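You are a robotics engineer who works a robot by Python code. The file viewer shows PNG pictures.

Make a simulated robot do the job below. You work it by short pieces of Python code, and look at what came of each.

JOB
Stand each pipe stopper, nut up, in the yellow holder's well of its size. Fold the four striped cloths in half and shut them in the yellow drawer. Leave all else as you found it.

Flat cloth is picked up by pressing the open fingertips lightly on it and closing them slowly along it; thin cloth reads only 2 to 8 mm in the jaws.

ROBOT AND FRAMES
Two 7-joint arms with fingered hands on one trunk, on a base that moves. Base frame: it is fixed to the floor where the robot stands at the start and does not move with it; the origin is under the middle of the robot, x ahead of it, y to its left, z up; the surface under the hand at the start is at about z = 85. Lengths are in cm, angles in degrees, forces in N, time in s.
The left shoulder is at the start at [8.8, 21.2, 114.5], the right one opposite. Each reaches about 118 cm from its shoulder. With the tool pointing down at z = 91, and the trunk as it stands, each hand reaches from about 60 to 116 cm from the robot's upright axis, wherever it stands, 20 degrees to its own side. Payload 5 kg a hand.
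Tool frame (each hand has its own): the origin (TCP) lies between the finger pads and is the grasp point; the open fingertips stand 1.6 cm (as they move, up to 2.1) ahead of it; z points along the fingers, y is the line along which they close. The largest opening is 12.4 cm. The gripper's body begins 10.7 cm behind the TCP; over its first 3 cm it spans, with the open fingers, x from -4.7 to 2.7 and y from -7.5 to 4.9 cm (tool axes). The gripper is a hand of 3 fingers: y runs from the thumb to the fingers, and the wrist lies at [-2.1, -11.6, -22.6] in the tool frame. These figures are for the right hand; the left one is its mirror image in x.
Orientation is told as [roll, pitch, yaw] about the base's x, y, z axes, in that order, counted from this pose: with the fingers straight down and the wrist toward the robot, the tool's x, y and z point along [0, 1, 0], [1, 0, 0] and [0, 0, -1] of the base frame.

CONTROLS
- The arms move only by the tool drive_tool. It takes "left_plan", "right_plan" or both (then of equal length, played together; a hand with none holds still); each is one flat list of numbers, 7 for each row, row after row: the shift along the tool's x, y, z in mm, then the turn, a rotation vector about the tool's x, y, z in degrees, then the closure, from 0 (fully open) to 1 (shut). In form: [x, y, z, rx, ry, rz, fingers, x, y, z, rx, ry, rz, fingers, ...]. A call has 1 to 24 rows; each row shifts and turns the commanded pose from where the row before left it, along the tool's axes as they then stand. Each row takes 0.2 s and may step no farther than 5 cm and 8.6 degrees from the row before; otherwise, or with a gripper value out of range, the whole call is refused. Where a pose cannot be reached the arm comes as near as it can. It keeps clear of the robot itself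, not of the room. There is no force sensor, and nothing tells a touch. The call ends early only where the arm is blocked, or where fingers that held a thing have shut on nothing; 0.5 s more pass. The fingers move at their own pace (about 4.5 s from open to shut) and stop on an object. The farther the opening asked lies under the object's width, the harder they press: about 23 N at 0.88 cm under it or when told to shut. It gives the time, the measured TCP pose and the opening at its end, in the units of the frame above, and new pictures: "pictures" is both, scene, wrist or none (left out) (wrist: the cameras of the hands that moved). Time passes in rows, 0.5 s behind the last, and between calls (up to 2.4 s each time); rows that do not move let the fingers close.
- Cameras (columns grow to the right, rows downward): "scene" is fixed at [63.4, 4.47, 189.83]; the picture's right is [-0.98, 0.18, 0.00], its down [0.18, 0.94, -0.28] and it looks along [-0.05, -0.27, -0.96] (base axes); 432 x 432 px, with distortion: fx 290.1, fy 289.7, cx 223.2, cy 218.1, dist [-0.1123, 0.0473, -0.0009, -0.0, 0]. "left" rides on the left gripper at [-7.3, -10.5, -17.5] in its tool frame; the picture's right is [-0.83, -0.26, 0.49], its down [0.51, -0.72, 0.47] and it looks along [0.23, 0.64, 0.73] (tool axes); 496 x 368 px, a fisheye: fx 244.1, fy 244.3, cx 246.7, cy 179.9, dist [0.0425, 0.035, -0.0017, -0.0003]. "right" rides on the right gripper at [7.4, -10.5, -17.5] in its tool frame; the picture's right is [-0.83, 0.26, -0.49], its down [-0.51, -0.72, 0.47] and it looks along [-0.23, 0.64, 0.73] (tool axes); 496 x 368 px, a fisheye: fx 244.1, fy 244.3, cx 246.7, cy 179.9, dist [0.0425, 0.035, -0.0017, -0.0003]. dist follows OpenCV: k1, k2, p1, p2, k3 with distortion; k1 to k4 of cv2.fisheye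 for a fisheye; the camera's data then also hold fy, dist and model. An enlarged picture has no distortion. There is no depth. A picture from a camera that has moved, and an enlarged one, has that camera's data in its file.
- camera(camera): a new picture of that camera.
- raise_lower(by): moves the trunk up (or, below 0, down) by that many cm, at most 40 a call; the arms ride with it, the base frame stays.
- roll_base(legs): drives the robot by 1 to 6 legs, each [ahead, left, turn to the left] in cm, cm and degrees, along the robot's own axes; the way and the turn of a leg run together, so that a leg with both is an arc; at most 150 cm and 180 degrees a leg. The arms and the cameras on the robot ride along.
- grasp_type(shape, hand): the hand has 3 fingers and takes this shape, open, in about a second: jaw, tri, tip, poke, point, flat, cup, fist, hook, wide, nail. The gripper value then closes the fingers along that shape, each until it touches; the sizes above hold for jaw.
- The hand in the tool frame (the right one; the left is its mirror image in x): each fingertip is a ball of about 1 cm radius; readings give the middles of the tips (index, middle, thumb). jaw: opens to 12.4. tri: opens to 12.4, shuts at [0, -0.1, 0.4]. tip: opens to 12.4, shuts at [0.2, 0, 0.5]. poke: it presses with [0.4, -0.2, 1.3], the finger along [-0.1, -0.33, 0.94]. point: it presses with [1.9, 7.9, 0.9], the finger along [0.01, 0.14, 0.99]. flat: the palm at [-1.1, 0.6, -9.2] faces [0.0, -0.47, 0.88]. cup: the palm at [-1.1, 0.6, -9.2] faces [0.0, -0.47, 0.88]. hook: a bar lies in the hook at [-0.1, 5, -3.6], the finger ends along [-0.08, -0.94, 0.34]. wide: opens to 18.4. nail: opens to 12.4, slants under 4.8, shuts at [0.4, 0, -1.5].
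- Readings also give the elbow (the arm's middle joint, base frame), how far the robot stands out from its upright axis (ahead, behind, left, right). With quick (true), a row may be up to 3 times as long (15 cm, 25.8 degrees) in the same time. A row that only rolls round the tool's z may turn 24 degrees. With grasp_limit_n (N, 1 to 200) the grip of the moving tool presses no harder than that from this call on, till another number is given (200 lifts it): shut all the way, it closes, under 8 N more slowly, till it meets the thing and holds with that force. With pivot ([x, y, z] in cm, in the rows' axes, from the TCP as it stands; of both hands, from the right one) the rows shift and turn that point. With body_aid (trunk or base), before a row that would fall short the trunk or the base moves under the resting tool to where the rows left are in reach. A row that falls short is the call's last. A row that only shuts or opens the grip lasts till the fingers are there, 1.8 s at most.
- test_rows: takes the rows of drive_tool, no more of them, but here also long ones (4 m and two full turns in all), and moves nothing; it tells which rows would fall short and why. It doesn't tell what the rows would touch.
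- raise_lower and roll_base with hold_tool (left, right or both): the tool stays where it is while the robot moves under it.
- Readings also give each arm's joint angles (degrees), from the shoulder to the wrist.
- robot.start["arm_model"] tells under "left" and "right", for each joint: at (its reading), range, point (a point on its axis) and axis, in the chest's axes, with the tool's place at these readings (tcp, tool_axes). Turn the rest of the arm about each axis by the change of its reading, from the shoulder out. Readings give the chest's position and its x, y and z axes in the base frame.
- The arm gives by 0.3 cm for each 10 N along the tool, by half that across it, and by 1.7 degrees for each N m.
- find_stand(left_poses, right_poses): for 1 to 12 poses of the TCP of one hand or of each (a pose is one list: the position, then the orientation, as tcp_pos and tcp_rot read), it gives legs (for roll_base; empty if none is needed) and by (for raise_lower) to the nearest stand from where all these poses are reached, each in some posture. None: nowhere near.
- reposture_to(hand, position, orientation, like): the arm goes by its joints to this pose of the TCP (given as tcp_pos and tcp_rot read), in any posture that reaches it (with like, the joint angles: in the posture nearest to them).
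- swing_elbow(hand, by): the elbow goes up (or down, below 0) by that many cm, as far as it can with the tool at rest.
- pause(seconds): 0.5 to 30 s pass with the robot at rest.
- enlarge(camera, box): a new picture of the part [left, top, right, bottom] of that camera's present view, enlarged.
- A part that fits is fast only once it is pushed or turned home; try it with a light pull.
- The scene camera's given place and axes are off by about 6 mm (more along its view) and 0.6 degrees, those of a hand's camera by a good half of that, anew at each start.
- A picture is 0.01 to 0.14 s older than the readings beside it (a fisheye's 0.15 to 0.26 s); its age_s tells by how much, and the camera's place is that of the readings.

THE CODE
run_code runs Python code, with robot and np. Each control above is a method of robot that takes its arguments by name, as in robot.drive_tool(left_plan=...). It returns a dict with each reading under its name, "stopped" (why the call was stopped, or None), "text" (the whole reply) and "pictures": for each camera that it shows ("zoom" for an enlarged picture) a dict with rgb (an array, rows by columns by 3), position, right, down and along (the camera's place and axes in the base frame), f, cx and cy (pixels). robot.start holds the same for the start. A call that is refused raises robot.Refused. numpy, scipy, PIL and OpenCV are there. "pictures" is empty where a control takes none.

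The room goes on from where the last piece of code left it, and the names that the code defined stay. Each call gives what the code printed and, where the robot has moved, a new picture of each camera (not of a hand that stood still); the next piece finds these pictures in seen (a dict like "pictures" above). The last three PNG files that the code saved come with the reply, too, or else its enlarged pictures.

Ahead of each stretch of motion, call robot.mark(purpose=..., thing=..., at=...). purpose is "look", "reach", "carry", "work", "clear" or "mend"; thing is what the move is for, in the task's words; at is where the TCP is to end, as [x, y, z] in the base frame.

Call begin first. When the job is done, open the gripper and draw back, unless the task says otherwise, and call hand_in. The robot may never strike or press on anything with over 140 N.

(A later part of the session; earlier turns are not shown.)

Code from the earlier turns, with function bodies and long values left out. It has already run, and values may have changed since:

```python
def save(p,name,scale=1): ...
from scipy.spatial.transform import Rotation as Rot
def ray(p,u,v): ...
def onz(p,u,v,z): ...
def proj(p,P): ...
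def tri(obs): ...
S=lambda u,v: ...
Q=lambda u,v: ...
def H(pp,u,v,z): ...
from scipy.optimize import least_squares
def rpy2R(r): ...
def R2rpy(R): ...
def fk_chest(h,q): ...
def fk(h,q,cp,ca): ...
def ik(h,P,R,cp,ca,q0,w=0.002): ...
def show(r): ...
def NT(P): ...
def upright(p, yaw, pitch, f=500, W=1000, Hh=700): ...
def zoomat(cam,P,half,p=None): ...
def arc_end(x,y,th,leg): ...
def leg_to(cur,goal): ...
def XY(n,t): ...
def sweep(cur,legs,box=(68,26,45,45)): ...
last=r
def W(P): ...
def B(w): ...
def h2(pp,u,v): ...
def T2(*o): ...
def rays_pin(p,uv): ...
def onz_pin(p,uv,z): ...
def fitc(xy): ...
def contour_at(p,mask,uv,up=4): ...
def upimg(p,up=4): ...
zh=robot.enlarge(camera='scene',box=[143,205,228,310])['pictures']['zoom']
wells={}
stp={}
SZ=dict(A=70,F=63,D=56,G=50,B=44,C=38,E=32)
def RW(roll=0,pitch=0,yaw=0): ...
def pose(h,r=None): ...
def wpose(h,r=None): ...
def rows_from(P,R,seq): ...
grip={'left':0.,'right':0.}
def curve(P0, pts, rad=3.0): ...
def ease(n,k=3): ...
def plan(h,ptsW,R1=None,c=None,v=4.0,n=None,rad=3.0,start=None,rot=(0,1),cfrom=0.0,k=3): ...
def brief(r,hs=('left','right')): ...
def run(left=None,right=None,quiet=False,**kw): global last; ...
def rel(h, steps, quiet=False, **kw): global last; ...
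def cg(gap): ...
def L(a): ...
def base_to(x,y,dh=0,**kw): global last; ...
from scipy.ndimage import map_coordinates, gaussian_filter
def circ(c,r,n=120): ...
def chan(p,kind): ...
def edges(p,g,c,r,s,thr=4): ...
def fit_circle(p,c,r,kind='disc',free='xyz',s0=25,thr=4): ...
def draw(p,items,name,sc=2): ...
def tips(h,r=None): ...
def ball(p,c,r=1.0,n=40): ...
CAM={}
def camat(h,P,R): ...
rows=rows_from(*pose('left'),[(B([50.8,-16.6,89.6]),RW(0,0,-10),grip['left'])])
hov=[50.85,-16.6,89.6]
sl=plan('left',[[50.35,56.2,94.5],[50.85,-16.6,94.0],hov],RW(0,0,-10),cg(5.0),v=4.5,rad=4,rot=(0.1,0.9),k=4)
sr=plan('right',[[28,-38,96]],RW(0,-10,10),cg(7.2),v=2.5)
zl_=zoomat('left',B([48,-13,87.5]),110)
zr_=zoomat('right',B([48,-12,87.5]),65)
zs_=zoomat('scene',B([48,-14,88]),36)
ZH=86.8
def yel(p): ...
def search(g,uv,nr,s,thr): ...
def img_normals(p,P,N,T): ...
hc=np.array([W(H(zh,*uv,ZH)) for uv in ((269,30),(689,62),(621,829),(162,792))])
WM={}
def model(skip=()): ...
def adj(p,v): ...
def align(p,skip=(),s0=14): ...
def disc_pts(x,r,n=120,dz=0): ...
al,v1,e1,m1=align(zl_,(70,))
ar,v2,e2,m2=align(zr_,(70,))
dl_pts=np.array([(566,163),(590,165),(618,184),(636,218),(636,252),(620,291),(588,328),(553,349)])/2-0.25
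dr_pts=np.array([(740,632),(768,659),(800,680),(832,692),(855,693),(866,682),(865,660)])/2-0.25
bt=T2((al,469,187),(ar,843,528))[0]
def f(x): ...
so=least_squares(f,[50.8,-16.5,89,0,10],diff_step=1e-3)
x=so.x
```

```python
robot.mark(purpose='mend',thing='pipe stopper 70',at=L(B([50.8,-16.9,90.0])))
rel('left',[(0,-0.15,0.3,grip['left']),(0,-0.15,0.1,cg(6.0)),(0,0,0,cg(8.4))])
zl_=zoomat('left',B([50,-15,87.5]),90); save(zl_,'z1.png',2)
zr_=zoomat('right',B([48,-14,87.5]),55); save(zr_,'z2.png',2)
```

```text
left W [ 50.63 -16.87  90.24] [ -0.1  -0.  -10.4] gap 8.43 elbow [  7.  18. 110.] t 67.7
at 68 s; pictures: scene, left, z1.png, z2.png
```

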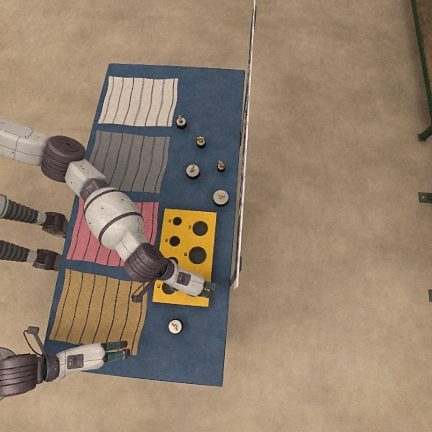

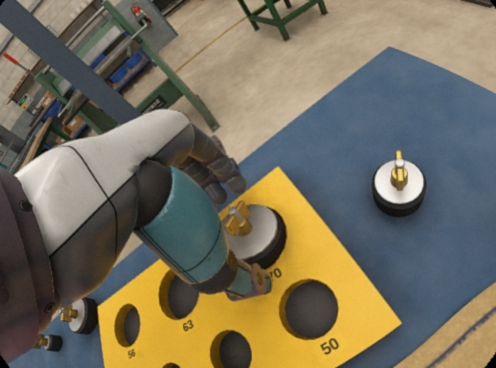

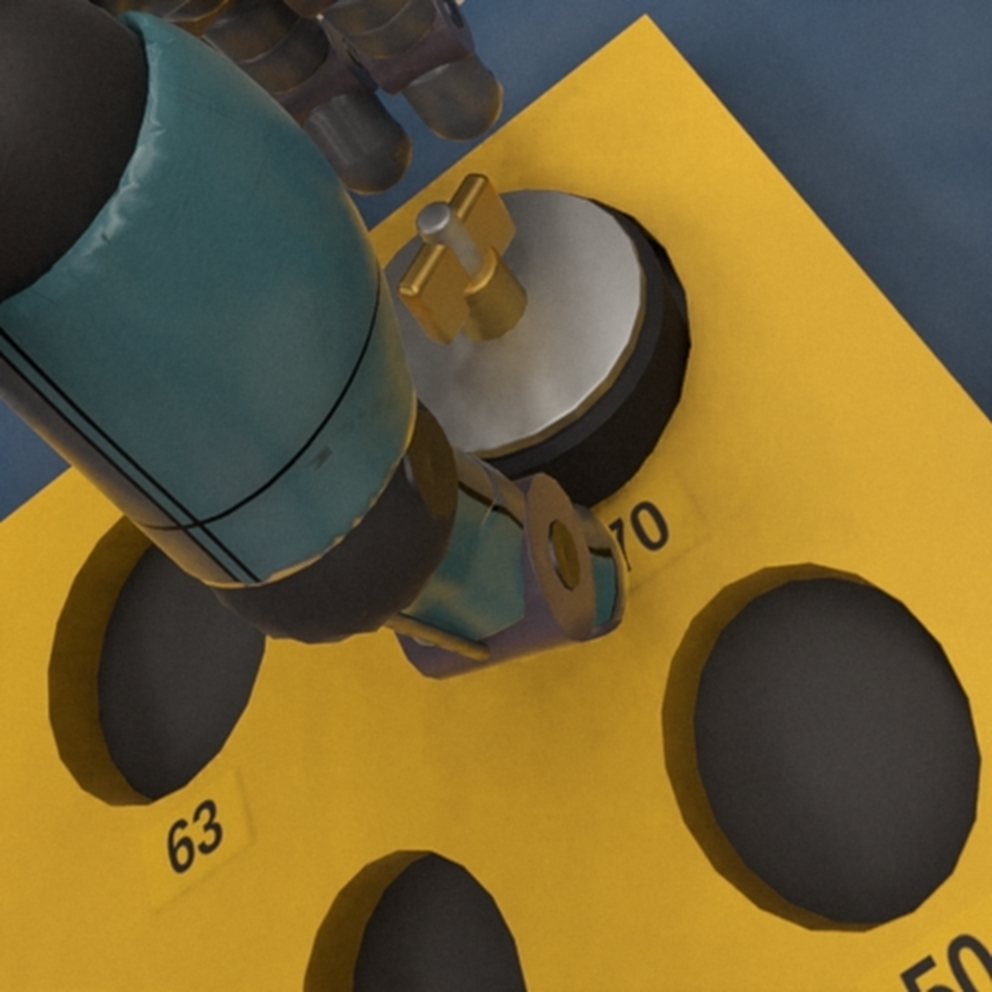

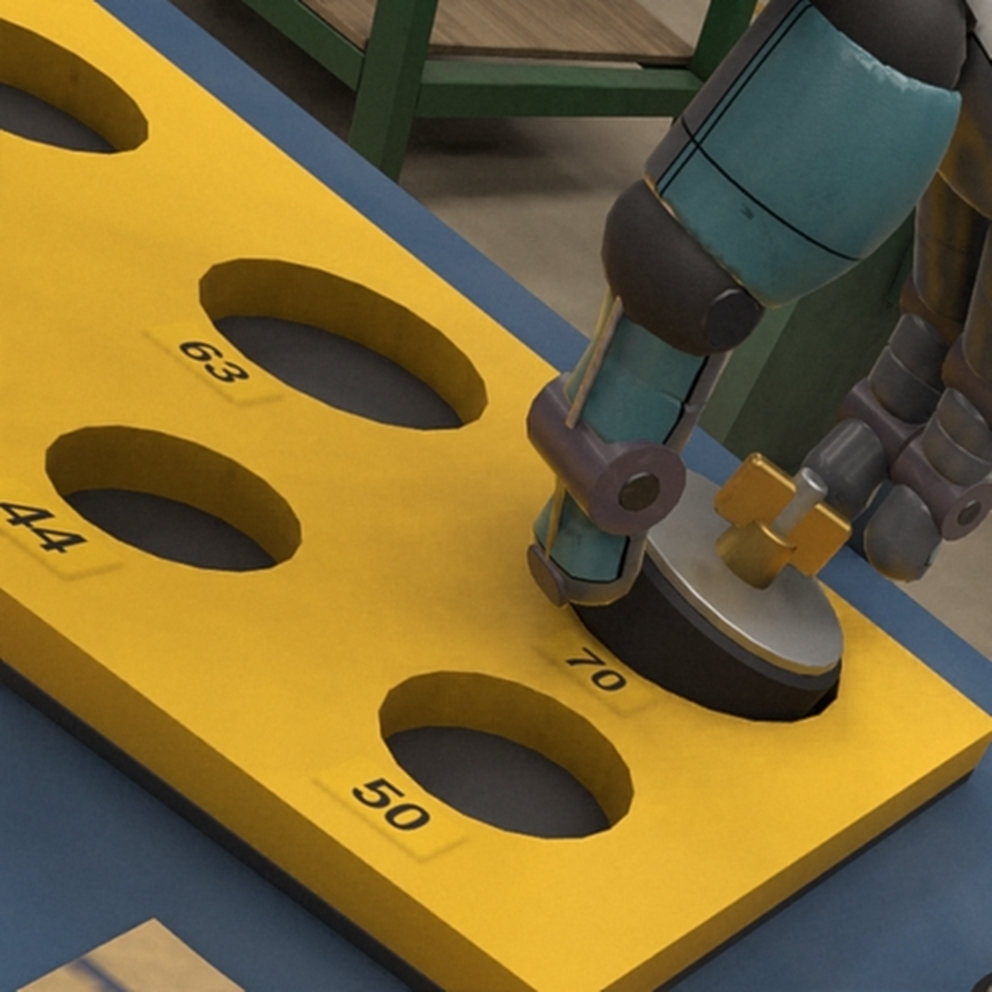

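```python
def fit_disc(cams,x0,r,s0=12,fix_tilt=False,freer=False):
    gs=[chan(p,'disc') for p in cams]; x=np.r_[np.array(x0,float),r]
    for s in (s0,s0*0.7,s0*0.45,4,3,2.5):
        P,N,T=disc_pts(x,x[5]); D=[]
        for p,g in zip(cams,gs):
            uv,nr=img_normals(p,P,N,T); e,ok=search(g,uv,nr,s,6)
            ins=map_coordinates(g,[(e-2.5*nr)[:,1],(e-2.5*nr)[:,0]],order=1,mode='nearest'); out=map_coordinates(g,[(e+3*nr)[:,1],(e+3*nr)[:,0]],order=1,mode='nearest')
            ok&=(ins>55)&(out<0.7*ins)
            D.append((p,e,nr,ok))
        def f(y):
            P=disc_pts(y,y[5])[0]
            return np.concatenate([((proj(p,B(P[ok]))-e[ok])*nr[ok]).sum(1) for p,e,nr,ok in D]+[(y[3:5]-x0[3:5])*(3 if fix_tilt else 0.02),[(y[5]-r)*(3 if freer else 60)]])
        so=least_squares(f,x,loss='cauchy',f_scale=max(0.5,s/5)); x=so.x
    i=0;E=[]
    for p,e,nr,ok in D:
        m=ok.sum(); E.append(e[ok][np.abs(so.fun[i:i+m])<1]); i+=m
    return x,E
al,v1,e1,m1=align(zl_,(70,)); ar,v2,e2,m2=align(zr_,(70,)); print(v1,len(e1),m1,v2,len(e2),m2)
bt=T2((al,433,216),(ar,812,480)); print(bt)
x,E=fit_disc([al,ar],np.array([50.9,-16.45,89.3,19,3]),3.16); print(x,[len(e) for e in E])
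print('bottom',disc_pts(x,0,1,2.7)[0],'top',disc_pts(x,0,1,-3.3)[0],'mid',disc_pts(x,0,1,1.4)[0])
for p_,e_,nm in ((al,E[0],'z1.png'),(ar,E[1],'z2.png')):
    draw(p_,[(proj(p_,B(disc_pts(x,3.16)[0])),(0,255,0)),(e_,(255,0,0)),(proj(p_,B(disc_pts(x,3.49,dz=2.35)[0])),(0,255,255)),(proj(p_,B(circ(*WM[70]))),(255,0,255))]+[(ball(p_,t,0.9),(255,255,255)) for t in tips('left')],nm)
print(W(tips('left')))
```

```text
[ 0.62 -0.39  0.06  0.99 -0.07  0.09] 150 0.2121595772876072 [ 0.18 -0.13 -0.28  0.27  0.36 -0.07] 265 0.15009110526839403
(array([ 51.55, -17.23,  91.56]), array([0.02, 0.02]))
[ 50.97 -16.62  88.78  12.97   9.46   3.16] [61, 53]
bottom [[ 50.53 -16.01  86.19]] top [[ 51.51 -17.35  91.95]] mid [[ 50.74 -16.3   87.44]]
[[ 55.44 -18.67  89.68]
 [ 56.04 -16.29  89.78]
 [ 45.54 -15.8   89.84]]
at 68 s; pictures: z1.png, z2.png
```

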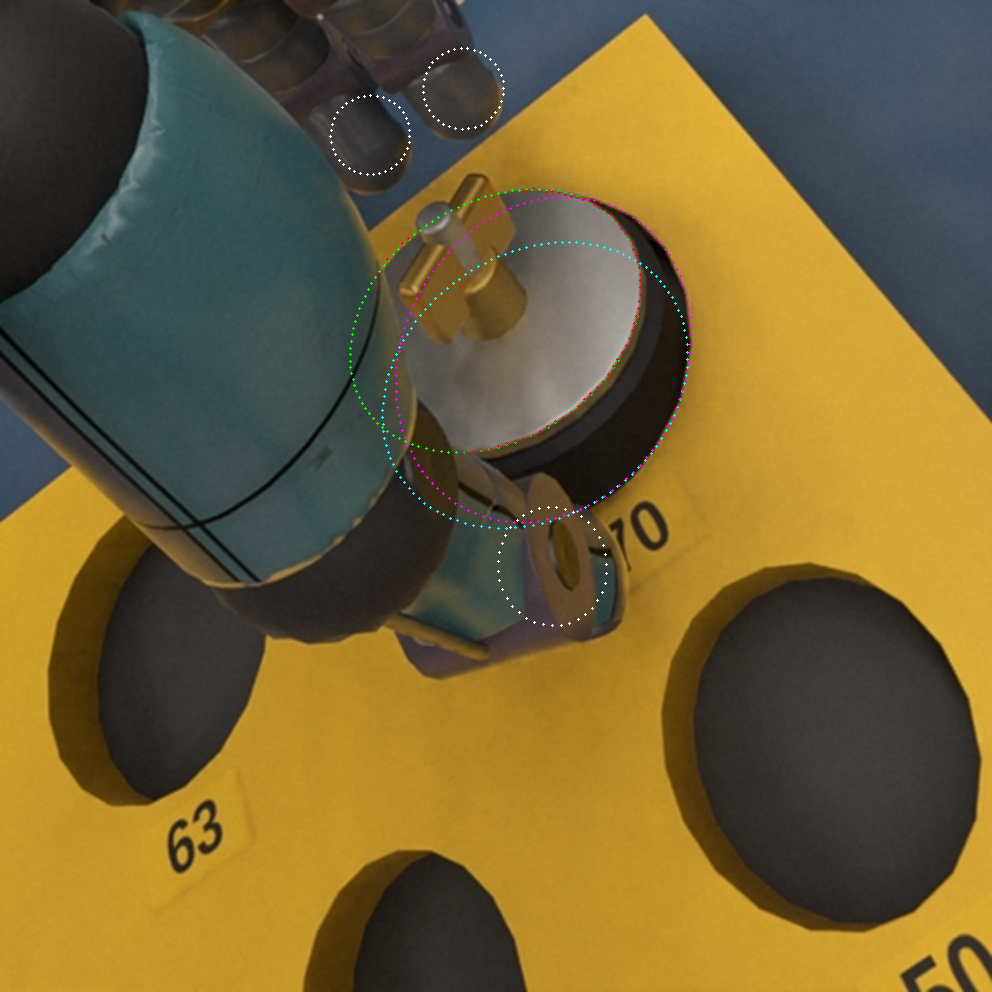

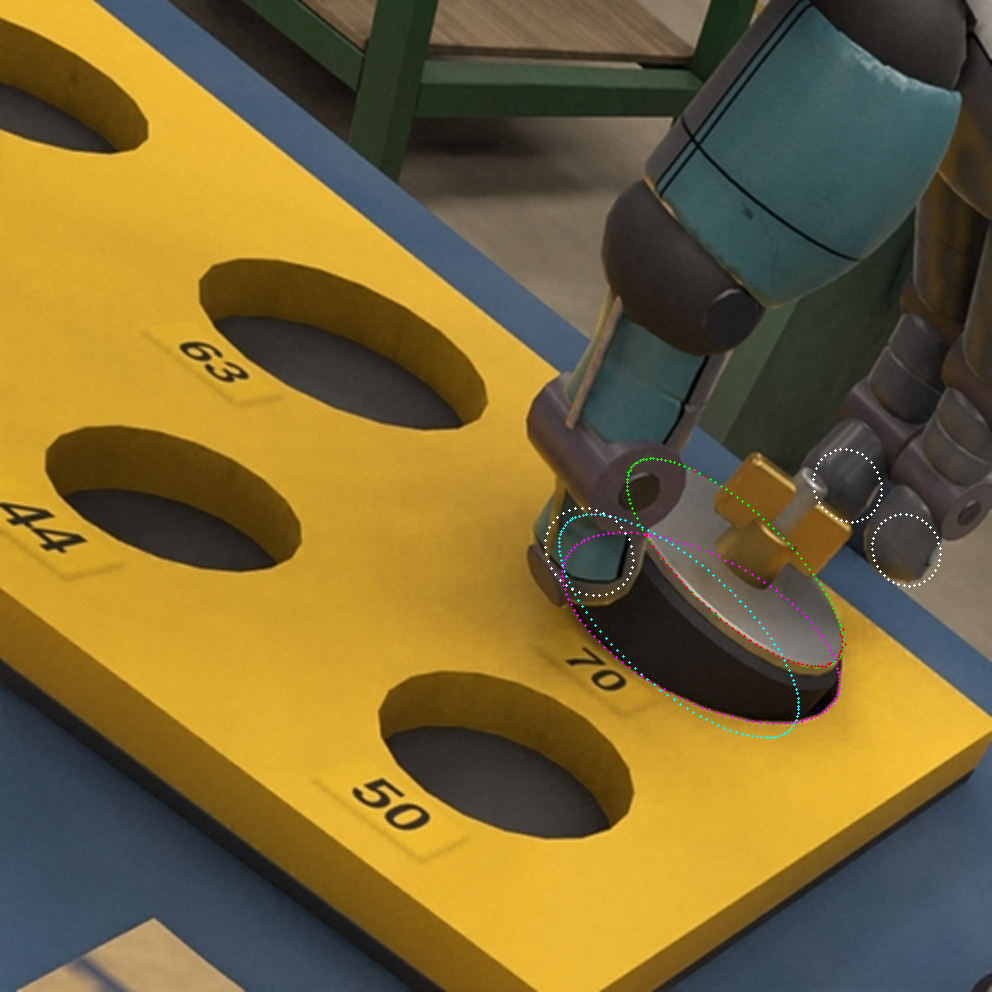

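```python
Rl=RW(0,0,-10.4)
toff=W(B(np.zeros(3))+Rl@np.array([0.03,-4.05,0.4])); print(toff)
u=np.array([0.59,-0.81,0]); C0=np.array([48.77,-13.6,90.35])
pre=C0-0.45*u+[0,0,0.6]
robot.mark(purpose='mend',thing='pipe stopper 70',at=L(B(C0+0.55*u-[0,0,0.45]-toff)))
s1=plan('left',[[50.9,-15.5,91.8],pre-toff+[0,0,0.3]],Rl,cg(6.0),v=1.2,rad=1.5,cfrom=0.4)
s2=plan('left',[C0-toff,C0+0.55*u-[0,0,0.45]-toff],Rl,cg(6.0),v=0.4,rad=0.3,start=s1[-1][:2],k=1)
run(left=s1+s2)
print(W(tips('left')))
zl_=zoomat('left',B([50,-15,87.5]),90); save(zl_,'z1.png',2)
zr_=zoomat('right',B([48,-14,87.5]),55); save(zr_,'z2.png',2)
```

```text
[-3.98  0.76 -0.4 ]
left W [ 53.08 -14.85  90.25] [ -0.1   0.1 -10.4] gap 6.02 elbow [  8.  18. 111.] t 70.3
[[ 56.82 -16.49  89.76]
 [ 57.26 -13.98  89.8 ]
 [ 49.05 -14.09  89.86]]
at 70 s; pictures: scene, left, z1.png, z2.png
```

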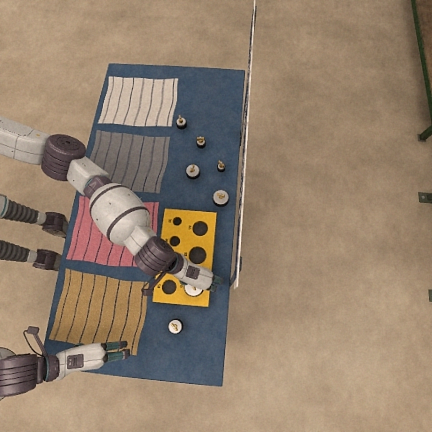

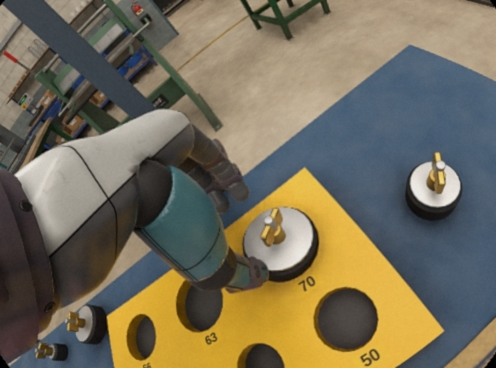

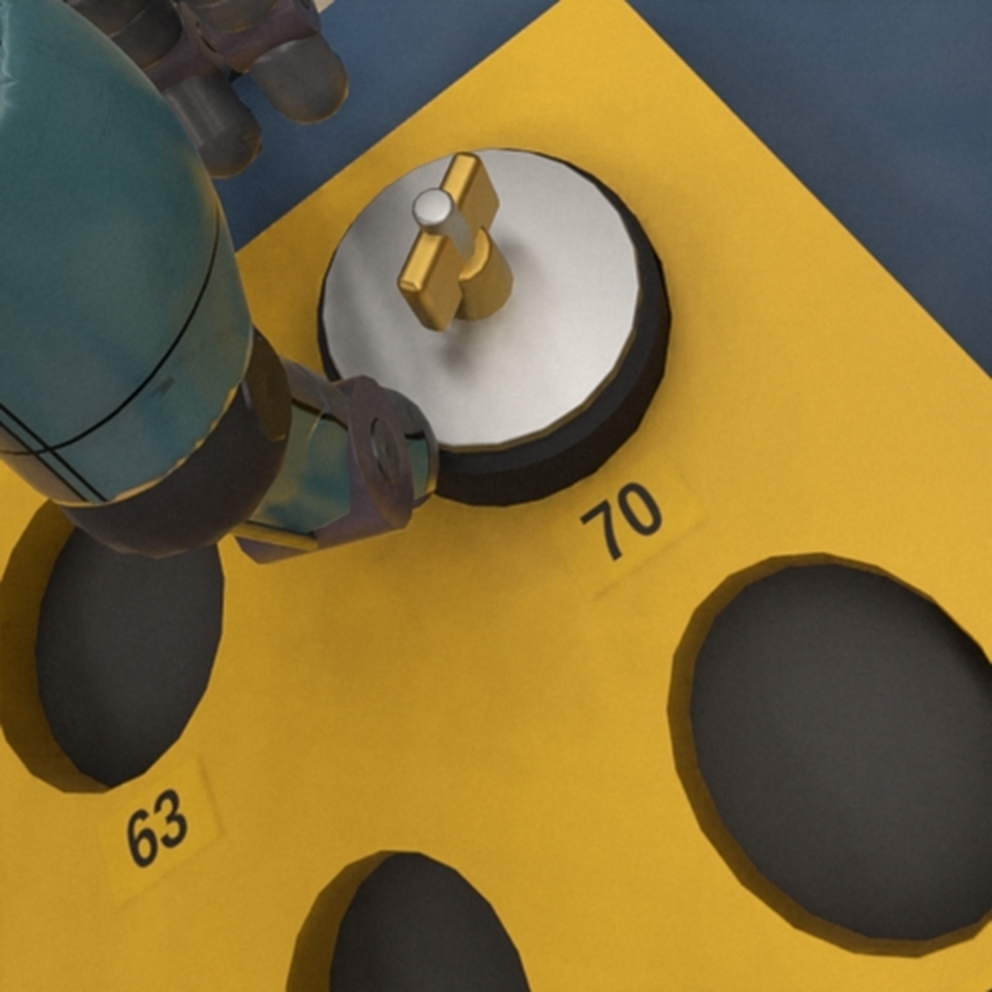

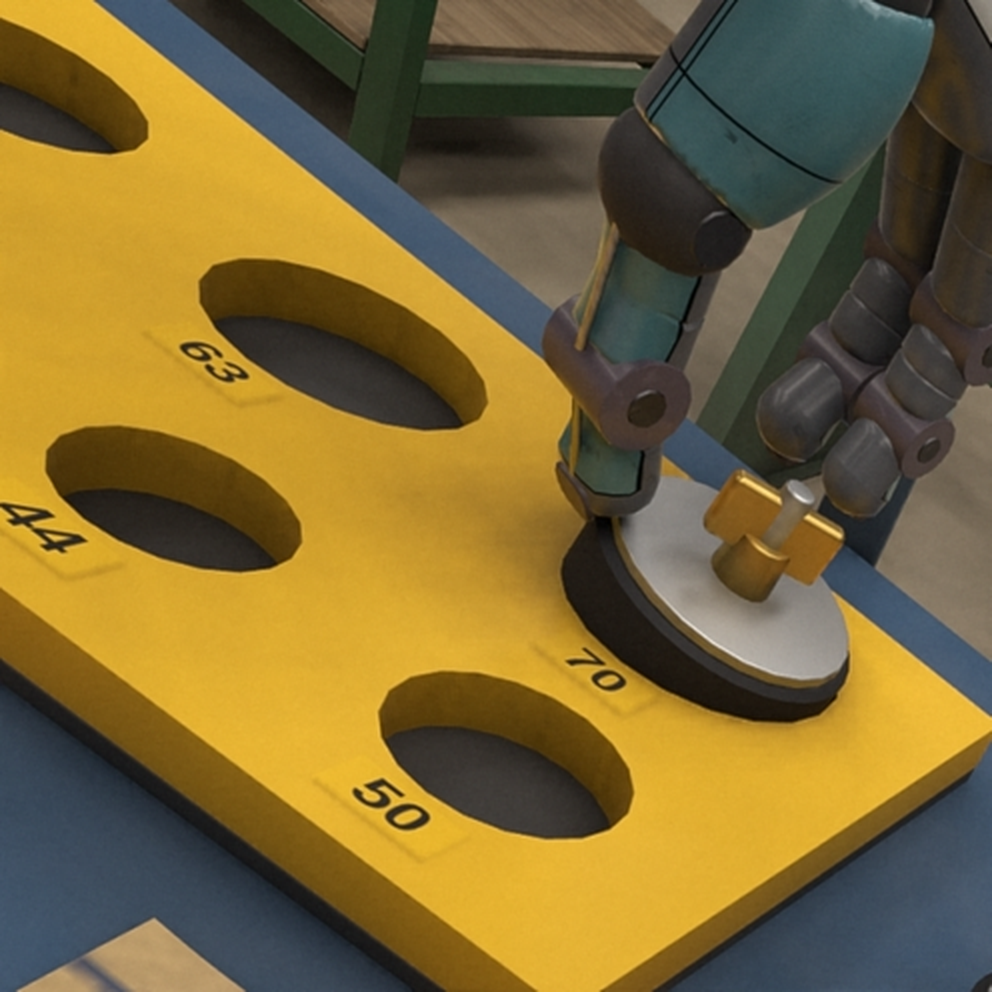

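```python
al,v1,e1,m1=align(zl_,(70,)); ar,v2,e2,m2=align(zr_,(70,)); print(v1,len(e1),m1,v2,len(e2),m2)
print(T2((al,432,207),(ar,798,496)))
x,E=fit_disc([al,ar],np.array([50.9,-16.7,88.5,12,2]),3.16); print(x,[len(e) for e in E])
print('bottom',disc_pts(x,0,1,2.7)[0],'top',disc_pts(x,0,1,-3.0)[0])
```

```text
[ 0.65 -0.53  0.17  1.05 -0.12  0.06] 122 0.25021034808135434 [ 0.19 -0.14 -0.28  0.29  0.37 -0.07] 265 0.15693862261008648
(array([ 51.18, -17.24,  91.18]), array([0.03, 0.03]))
[ 50.91 -16.72  88.46  11.03   2.12   3.16] [100, 76]
bottom [[ 50.81 -16.21  85.81]] top [[ 51.02 -17.3   91.4 ]]
at 70 s; pictures: none, as the robot has not moved
```

```python
robot.mark(purpose='mend',thing='pipe stopper 70',at=L(B([53.1,-14.5,89.1])))
g=grip['left']
rel('left',[(0.02,0.08,-0.3,g)]*4)
print(W(tips('left')))
zl_=zoomat('left',B([50,-15,87.5]),90); save(zl_,'z1.png',2)
zr_=zoomat('right',B([48,-14,87.5]),55); save(zr_,'z2.png',2)
al,v1,e1,m1=align(zl_,(70,)); ar,v2,e2,m2=align(zr_,(70,))
x,E=fit_disc([al,ar],np.array([50.8,-16.5,87.9,2,0]),3.16); print(x,[len(e) for e in E])
```

```text
left W [ 53.18 -14.51  89.11] [ -0.1   0.1 -10.4] gap 6.02 elbow [  8.  18. 111.] t 72.2
[[ 56.92 -16.15  88.62]
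 [ 57.35 -13.64  88.66]
 [ 49.15 -13.75  88.72]]
[ 50.76 -16.57  87.96   0.06  -0.27   3.16] [105, 63]
at 72 s; pictures: scene, left, z1.png, z2.png
```

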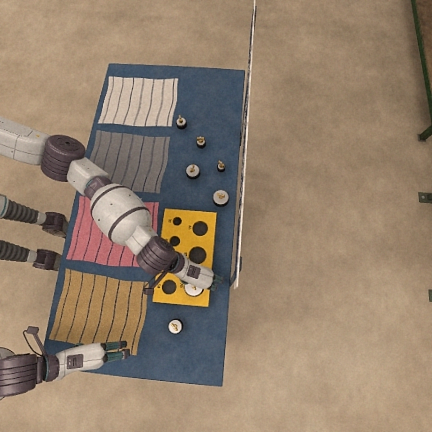

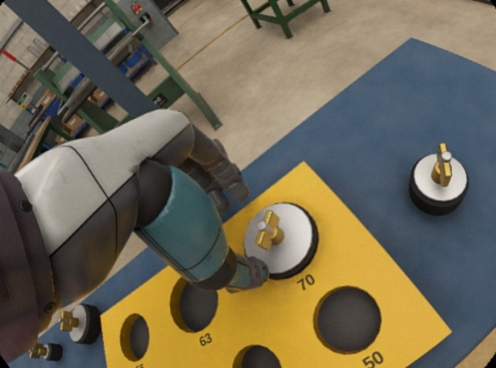

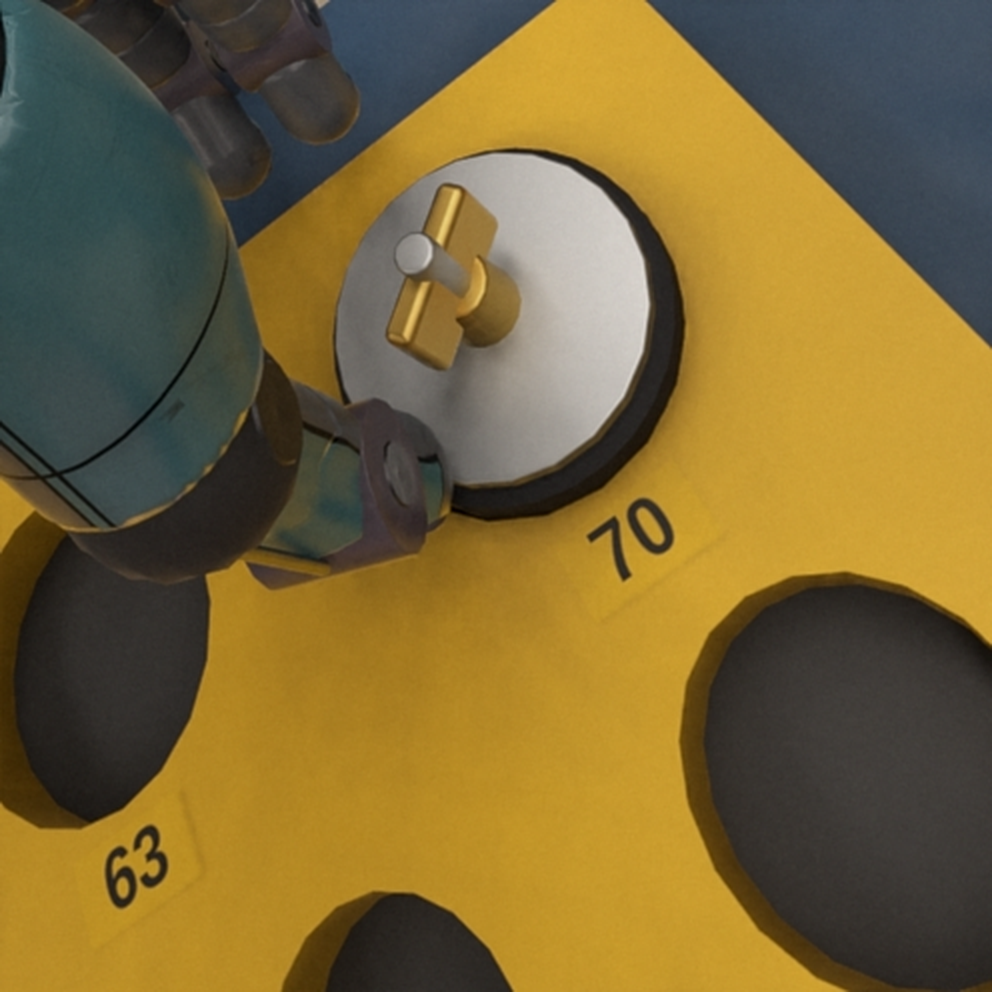

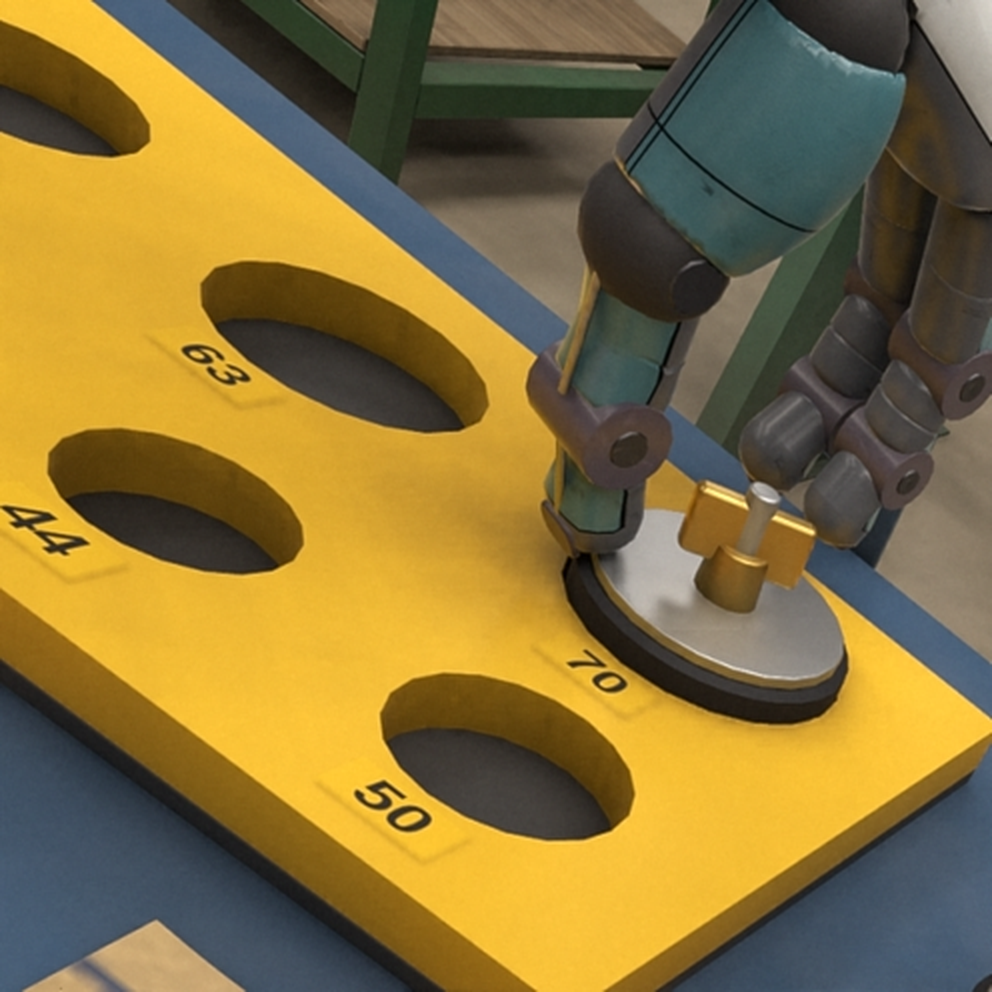

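```python
RD={k:k/20-0.342 for k in wells}
def approach(h,key,yaw,up=93.6,first=None):
    k=SZ[key]; c=stp[key]['c']; P=W(pose(h)[0]); s=1 if h=='left' else -1
    hov=[c[0]-0.05,c[1]-0.2*s,up]
    robot.mark(purpose='reach',thing='pipe stopper %d'%k,at=L(B([hov[0],hov[1],86.2])))
    return plan(h,[[P[0],P[1],up+0.8],hov],RW(0,0,yaw),cg(k/10+1.8),v=4.2,rad=2.5,rot=(0.12,1),cfrom=0.1)
def look_stopper(h,key,name='z1.png'):
    k=SZ[key]; c=stp[key]['c']
    z=zoomat(h,B([*c,87.5]),int(k*0.42+18))
    cc,rr,n,e=fit_circle(z,[c[0]+0.2,c[1],87.3],RD[k],s0=45)
    draw(z,[(e,(255,0,0))],name); print('disc',cc,n,'scene',c); return cc
run(left=approach('left','F',0))
cF=look_stopper('left','F')
```

```text
left W [57.32 16.74 93.46] [ 0.  -0.3 -0.1] gap 8.15 elbow [  6.  37. 111.] t 75.0
disc [57.89 17.23 87.38] 106 scene [57.44 16.88]
at 75 s; pictures: scene, left, z1.png
```

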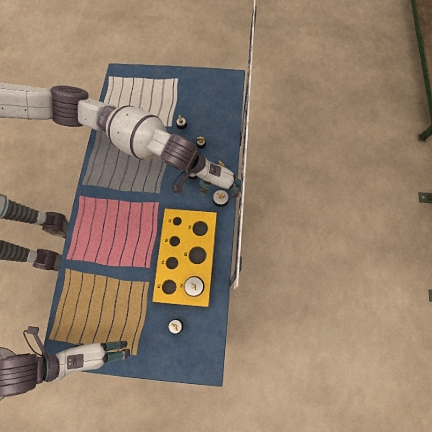

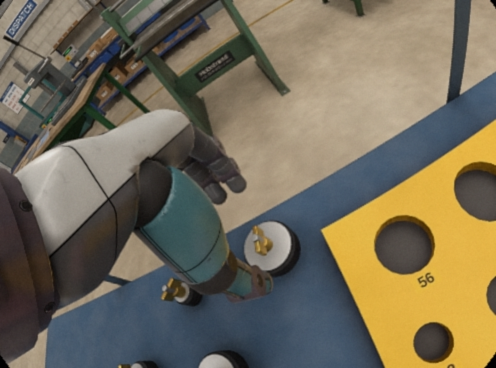

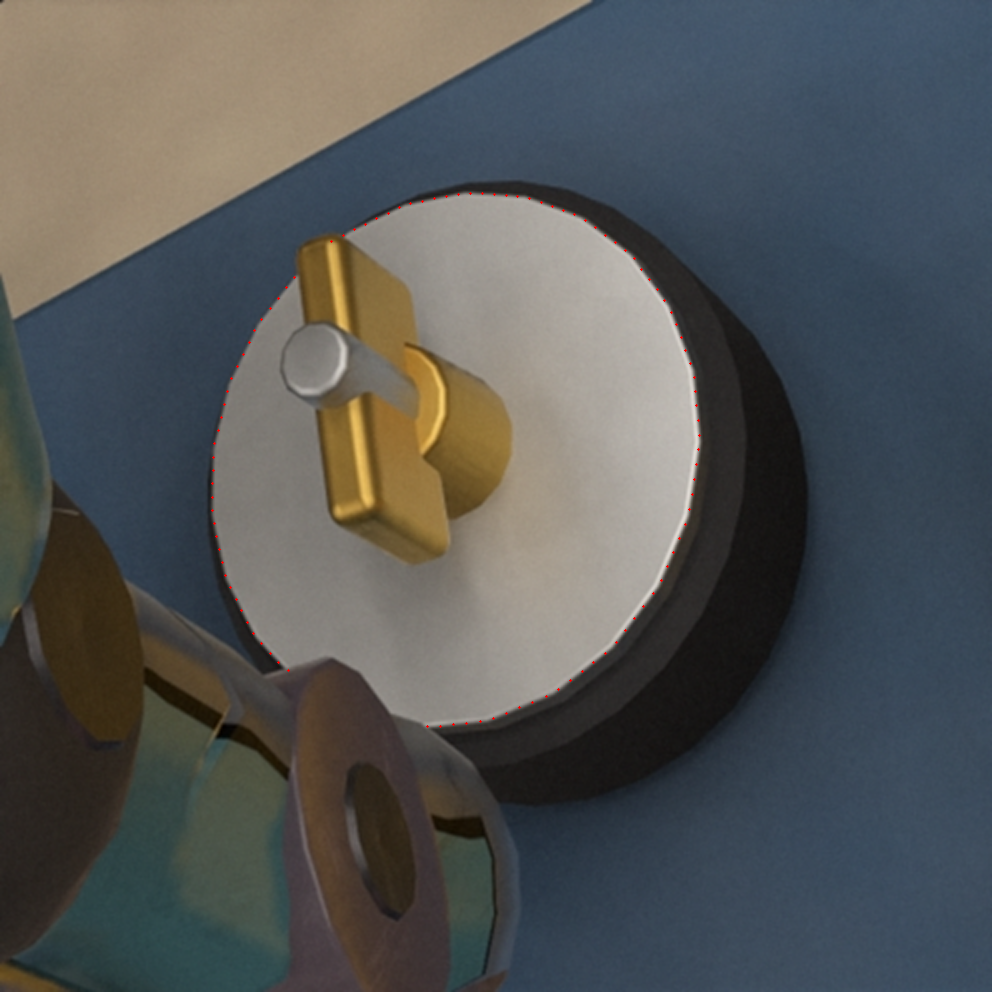

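```python
OFF={'left':np.array([0.33,0.28,-1.05]),'right':np.array([-0.33,0.28,-1.05])}
def held(h,k,name=None,guess=None):
    P,R=pose(h); c=W(P+R@(OFF[h] if guess is None else guess)); z=zoomat(h,B(c),int(k*0.5+26))
    x,E=fit_disc([z],np.r_[c,0,0],RD[k],s0=22)
    if name: draw(z,[(proj(z,B(disc_pts(x,RD[k])[0])),(0,255,0)),(E[0],(255,0,0))],name)
    t=R.T@(B(x[:3])-P); print('disc in tool',t,'tilt',x[3:5],len(E[0]),'gap',last[h+'_finger_gap'],last[h+'_fingertips']); return t
def grasp(h,key,cc,yaw,N=12):
    k=SZ[key]; R=RW(0,0,yaw); T=W(B(cc)-R@OFF[h])
    robot.mark(purpose='reach',thing='pipe stopper %d'%k,at=L(B(T)))
    run(**{h:plan(h,[T+[0,0,4],T],R,None,v=2.4)})
    rel(h,[(0,0,0,cg(k/10-1.7))],grasp_limit_n=N)
    return T
T=grasp('left','F',cF,0)
t0=held('left',63,'z1.png')
robot.mark(purpose='carry',thing='pipe stopper 63',at=L(B([*WM[63][0][:2],88])))
run(left=plan('left',[T+[0,0,4.0]],v=1.6))
t1=held('left',63,'z2.png')
```

```text
left W [57.57 16.92 86.41] [0.1 0.  0.3] gap 8.15 elbow [  5.  36. 109.] t 76.3
left W [57.61 16.86 86.34] [0.1 0.  0.3] gap 5.46 elbow [  5.  35. 109.] t 78.1
disc in tool [ 0.33  0.37 -0.87] tilt [ 0.56 -0.09] 62 gap 5.46 [[-0.79, 3.71, 0.48], [1.63, 3.56, 0.42], [-0.03, -3.95, 0.28]]
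left W [57.57 16.86 90.51] [0.  0.  0.4] gap 5.46 elbow [  5.  36. 110.] t 79.4
disc in tool [ 0.4   0.59 -0.49] tilt [-0.66 -1.02] 60 gap 5.46 [[-0.79, 3.71, 0.48], [1.63, 3.56, 0.42], [-0.03, -3.95, 0.28]]
at 79 s; pictures: scene, left, z1.png, z2.png
```

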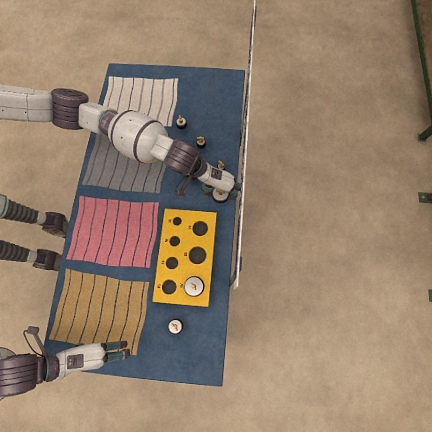

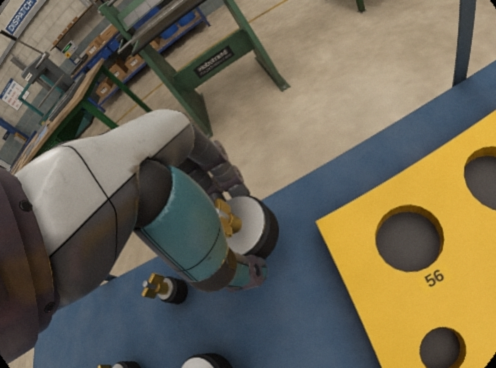

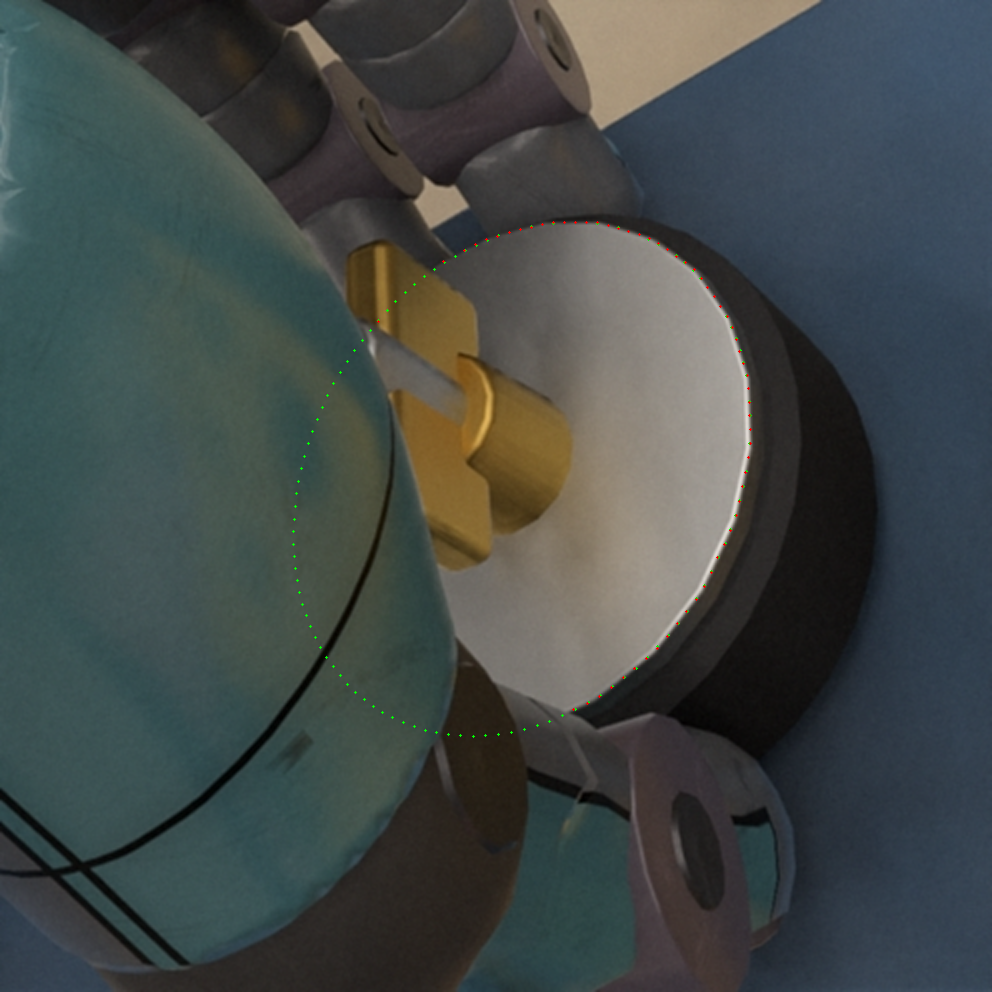

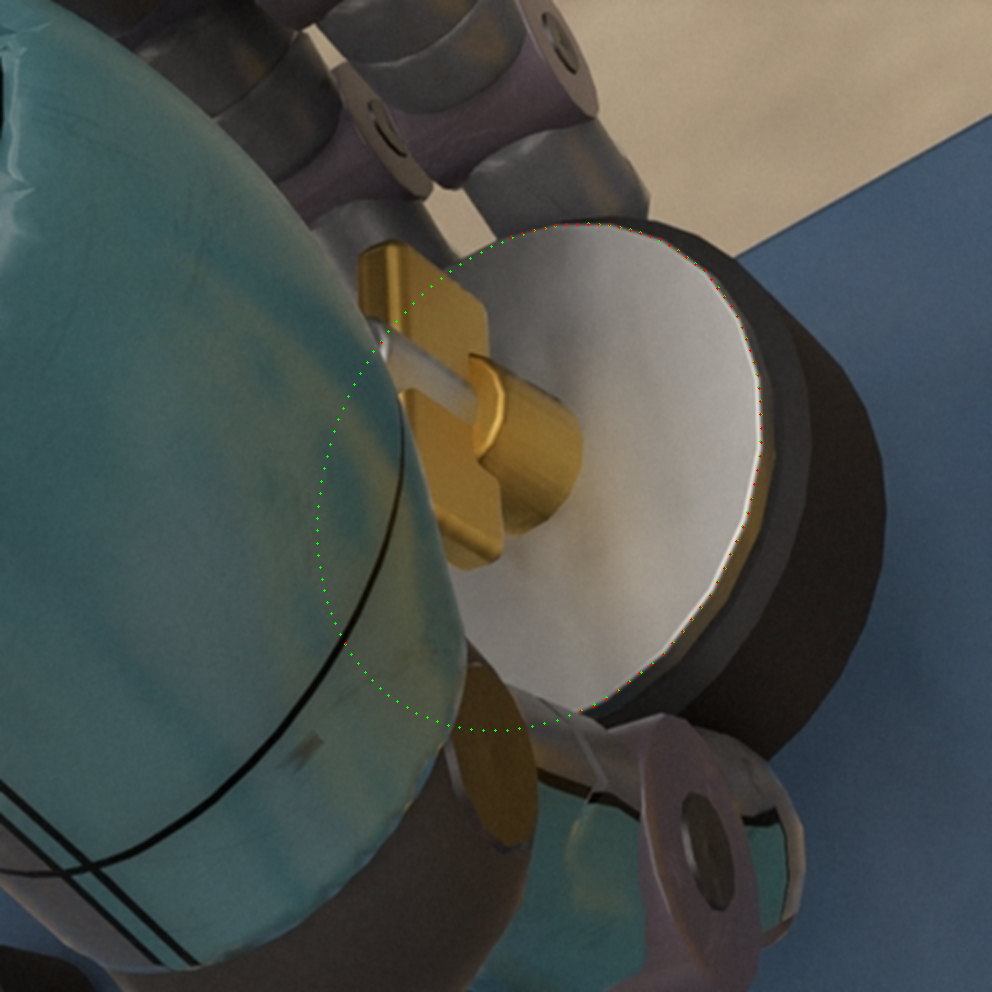

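```python
done=[70]
bias={'left':np.array([0.,0,0]),'right':np.array([0.,0,0])}
def carry(h,k,yaw,zc,extra=()):
    R=RW(0,0,yaw); c=WM[k][0]; T=W(B([c[0],c[1],ZH+2.8+0.7])-R@OFF[h])+bias[h]; P=W(pose(h)[0])
    robot.mark(purpose='carry',thing='pipe stopper %d'%k,at=L(B([T[0],T[1],T[2]-1.1])))
    pts=([[P[0],P[1],zc]] if zc-P[2]>0.5 else [])+[[T[0],T[1],zc],T]
    return plan(h,pts,R,None,v=3.6,rad=2.5,rot=(0.1,0.9))
def measure(h,k,other=True,guess=None,sv=True):
    P,R=pose(h); c=W(P+R@OFF[h])-bias[h] if guess is None else np.array(guess,float); o='right' if h=='left' else 'left'
    cams=[]
    for cam,half in ((h,105),(o,58)):
        ctr=B(0.7*c+0.3*np.array([46.5,-6,ZH])); z=zoomat(cam,ctr,half); a,v,e,m=align(z,tuple(done)+(k,)); cams.append(a); print(cam,'align',v,len(e),round(m,2))
    x,E=fit_disc(cams,np.r_[c,0,0],RD[k],s0=14)
    bot=disc_pts(x,0,1,2.6)[0][0]
    print('disc',x[:3],'tilt',x[3:5],[len(e) for e in E],'bottom-well',bot-WM[k][0],'disc-TCP',x[:3]-W(P),'gap',last[h+'_finger_gap'])
    if sv:
        for p_,e_,nm in ((cams[0],E[0],'z1.png'),(cams[1],E[1],'z2.png')):
            draw(p_,[(proj(p_,B(disc_pts(x,RD[k])[0])),(0,255,0)),(e_,(255,0,0)),(proj(p_,B(disc_pts(x,k/20-0.01,dz=2.4)[0])),(0,255,255)),(proj(p_,B(circ(*WM[k]))),(255,0,255))],nm)
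    return x,cams
run(left=carry('left',63,0,90.6))
x,cams=measure('left',63)
```

```text
left W [50.5  -5.77 89.18] [ 0.   0.2 -0.1] gap 5.38 elbow [  6.  25. 107.] t 81.6
left align [ 0.5  -0.21  0.18  0.8  -0.29  0.13] 186 0.15
right align [ 0.24 -0.11 -0.26  0.24  0.21 -0.12] 245 0.13
disc [50.33 -5.6  90.04] tilt [ 0.66 -0.1 ] [62, 44] bottom-well [-0.49 -0.03  0.64] disc-TCP [-0.17  0.18  0.86] gap 5.38
at 82 s; pictures: scene, left, z1.png, z2.png
```

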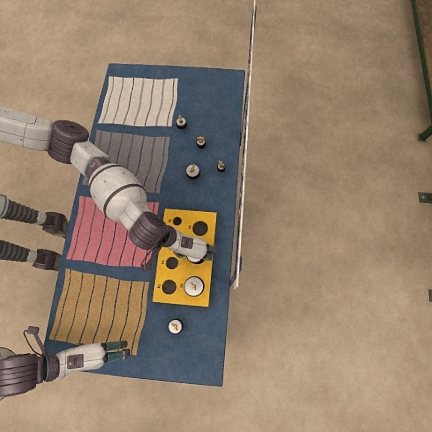

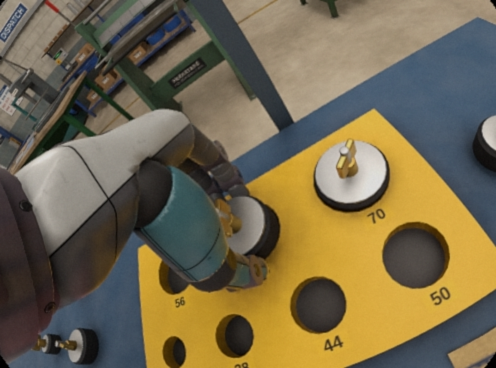

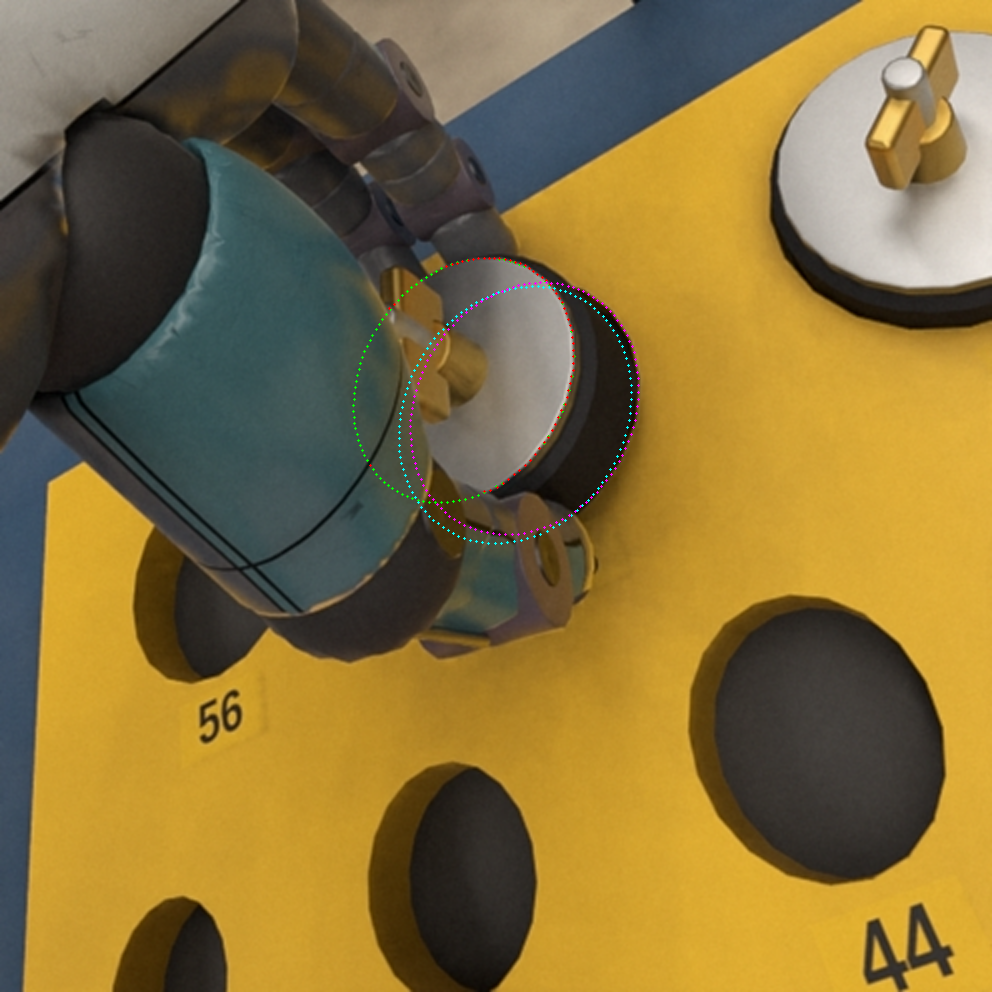

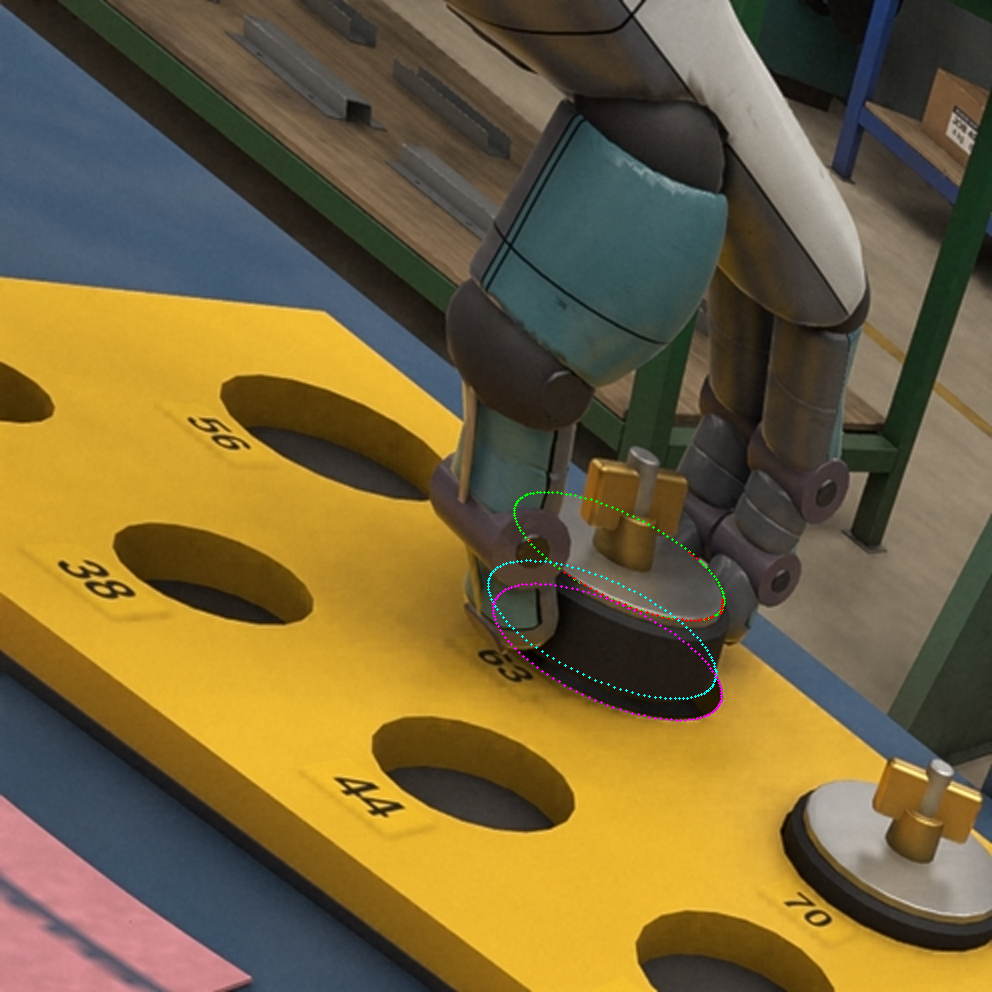

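```python
def insert(h,k,x,zt=88.15):
    bot=disc_pts(x,0,1,2.6)[0][0]; d=WM[k][0][:2]-bot[:2]; P=W(pose(h)[0]); T=np.r_[P[:2]+d,zt]
    robot.mark(purpose='carry',thing='pipe stopper %d'%k,at=L(B(T)))
    s=plan(h,[[T[0],T[1],P[2]-0.1]],v=0.5,k=1); s+=plan(h,[T],v=0.4,start=s[-1][:2],k=1)
    run(**{h:s}); print('aim',T); return T
T=insert('left',63,x)
x,cams=measure('left',63,guess=[*WM[63][0][:2],89.0])
```

```text
left W [51.01 -5.76 88.27] [ 0.   0.  -0.1] gap 5.35 elbow [  6.  25. 107.] t 83.0
aim [50.99 -5.74 88.15]
left align [ 0.45 -0.27  0.22  0.85 -0.35  0.07] 165 0.17
right align [ 0.18 -0.13 -0.16  0.27  0.29 -0.13] 254 0.12
disc [50.83 -5.56 89.21] tilt [ 0.46 -0.31] [60, 49] bottom-well [ 0.02 -0.01 -0.19] disc-TCP [-0.17  0.2   0.94] gap 5.35
at 83 s; pictures: scene, left, z1.png, z2.png
```

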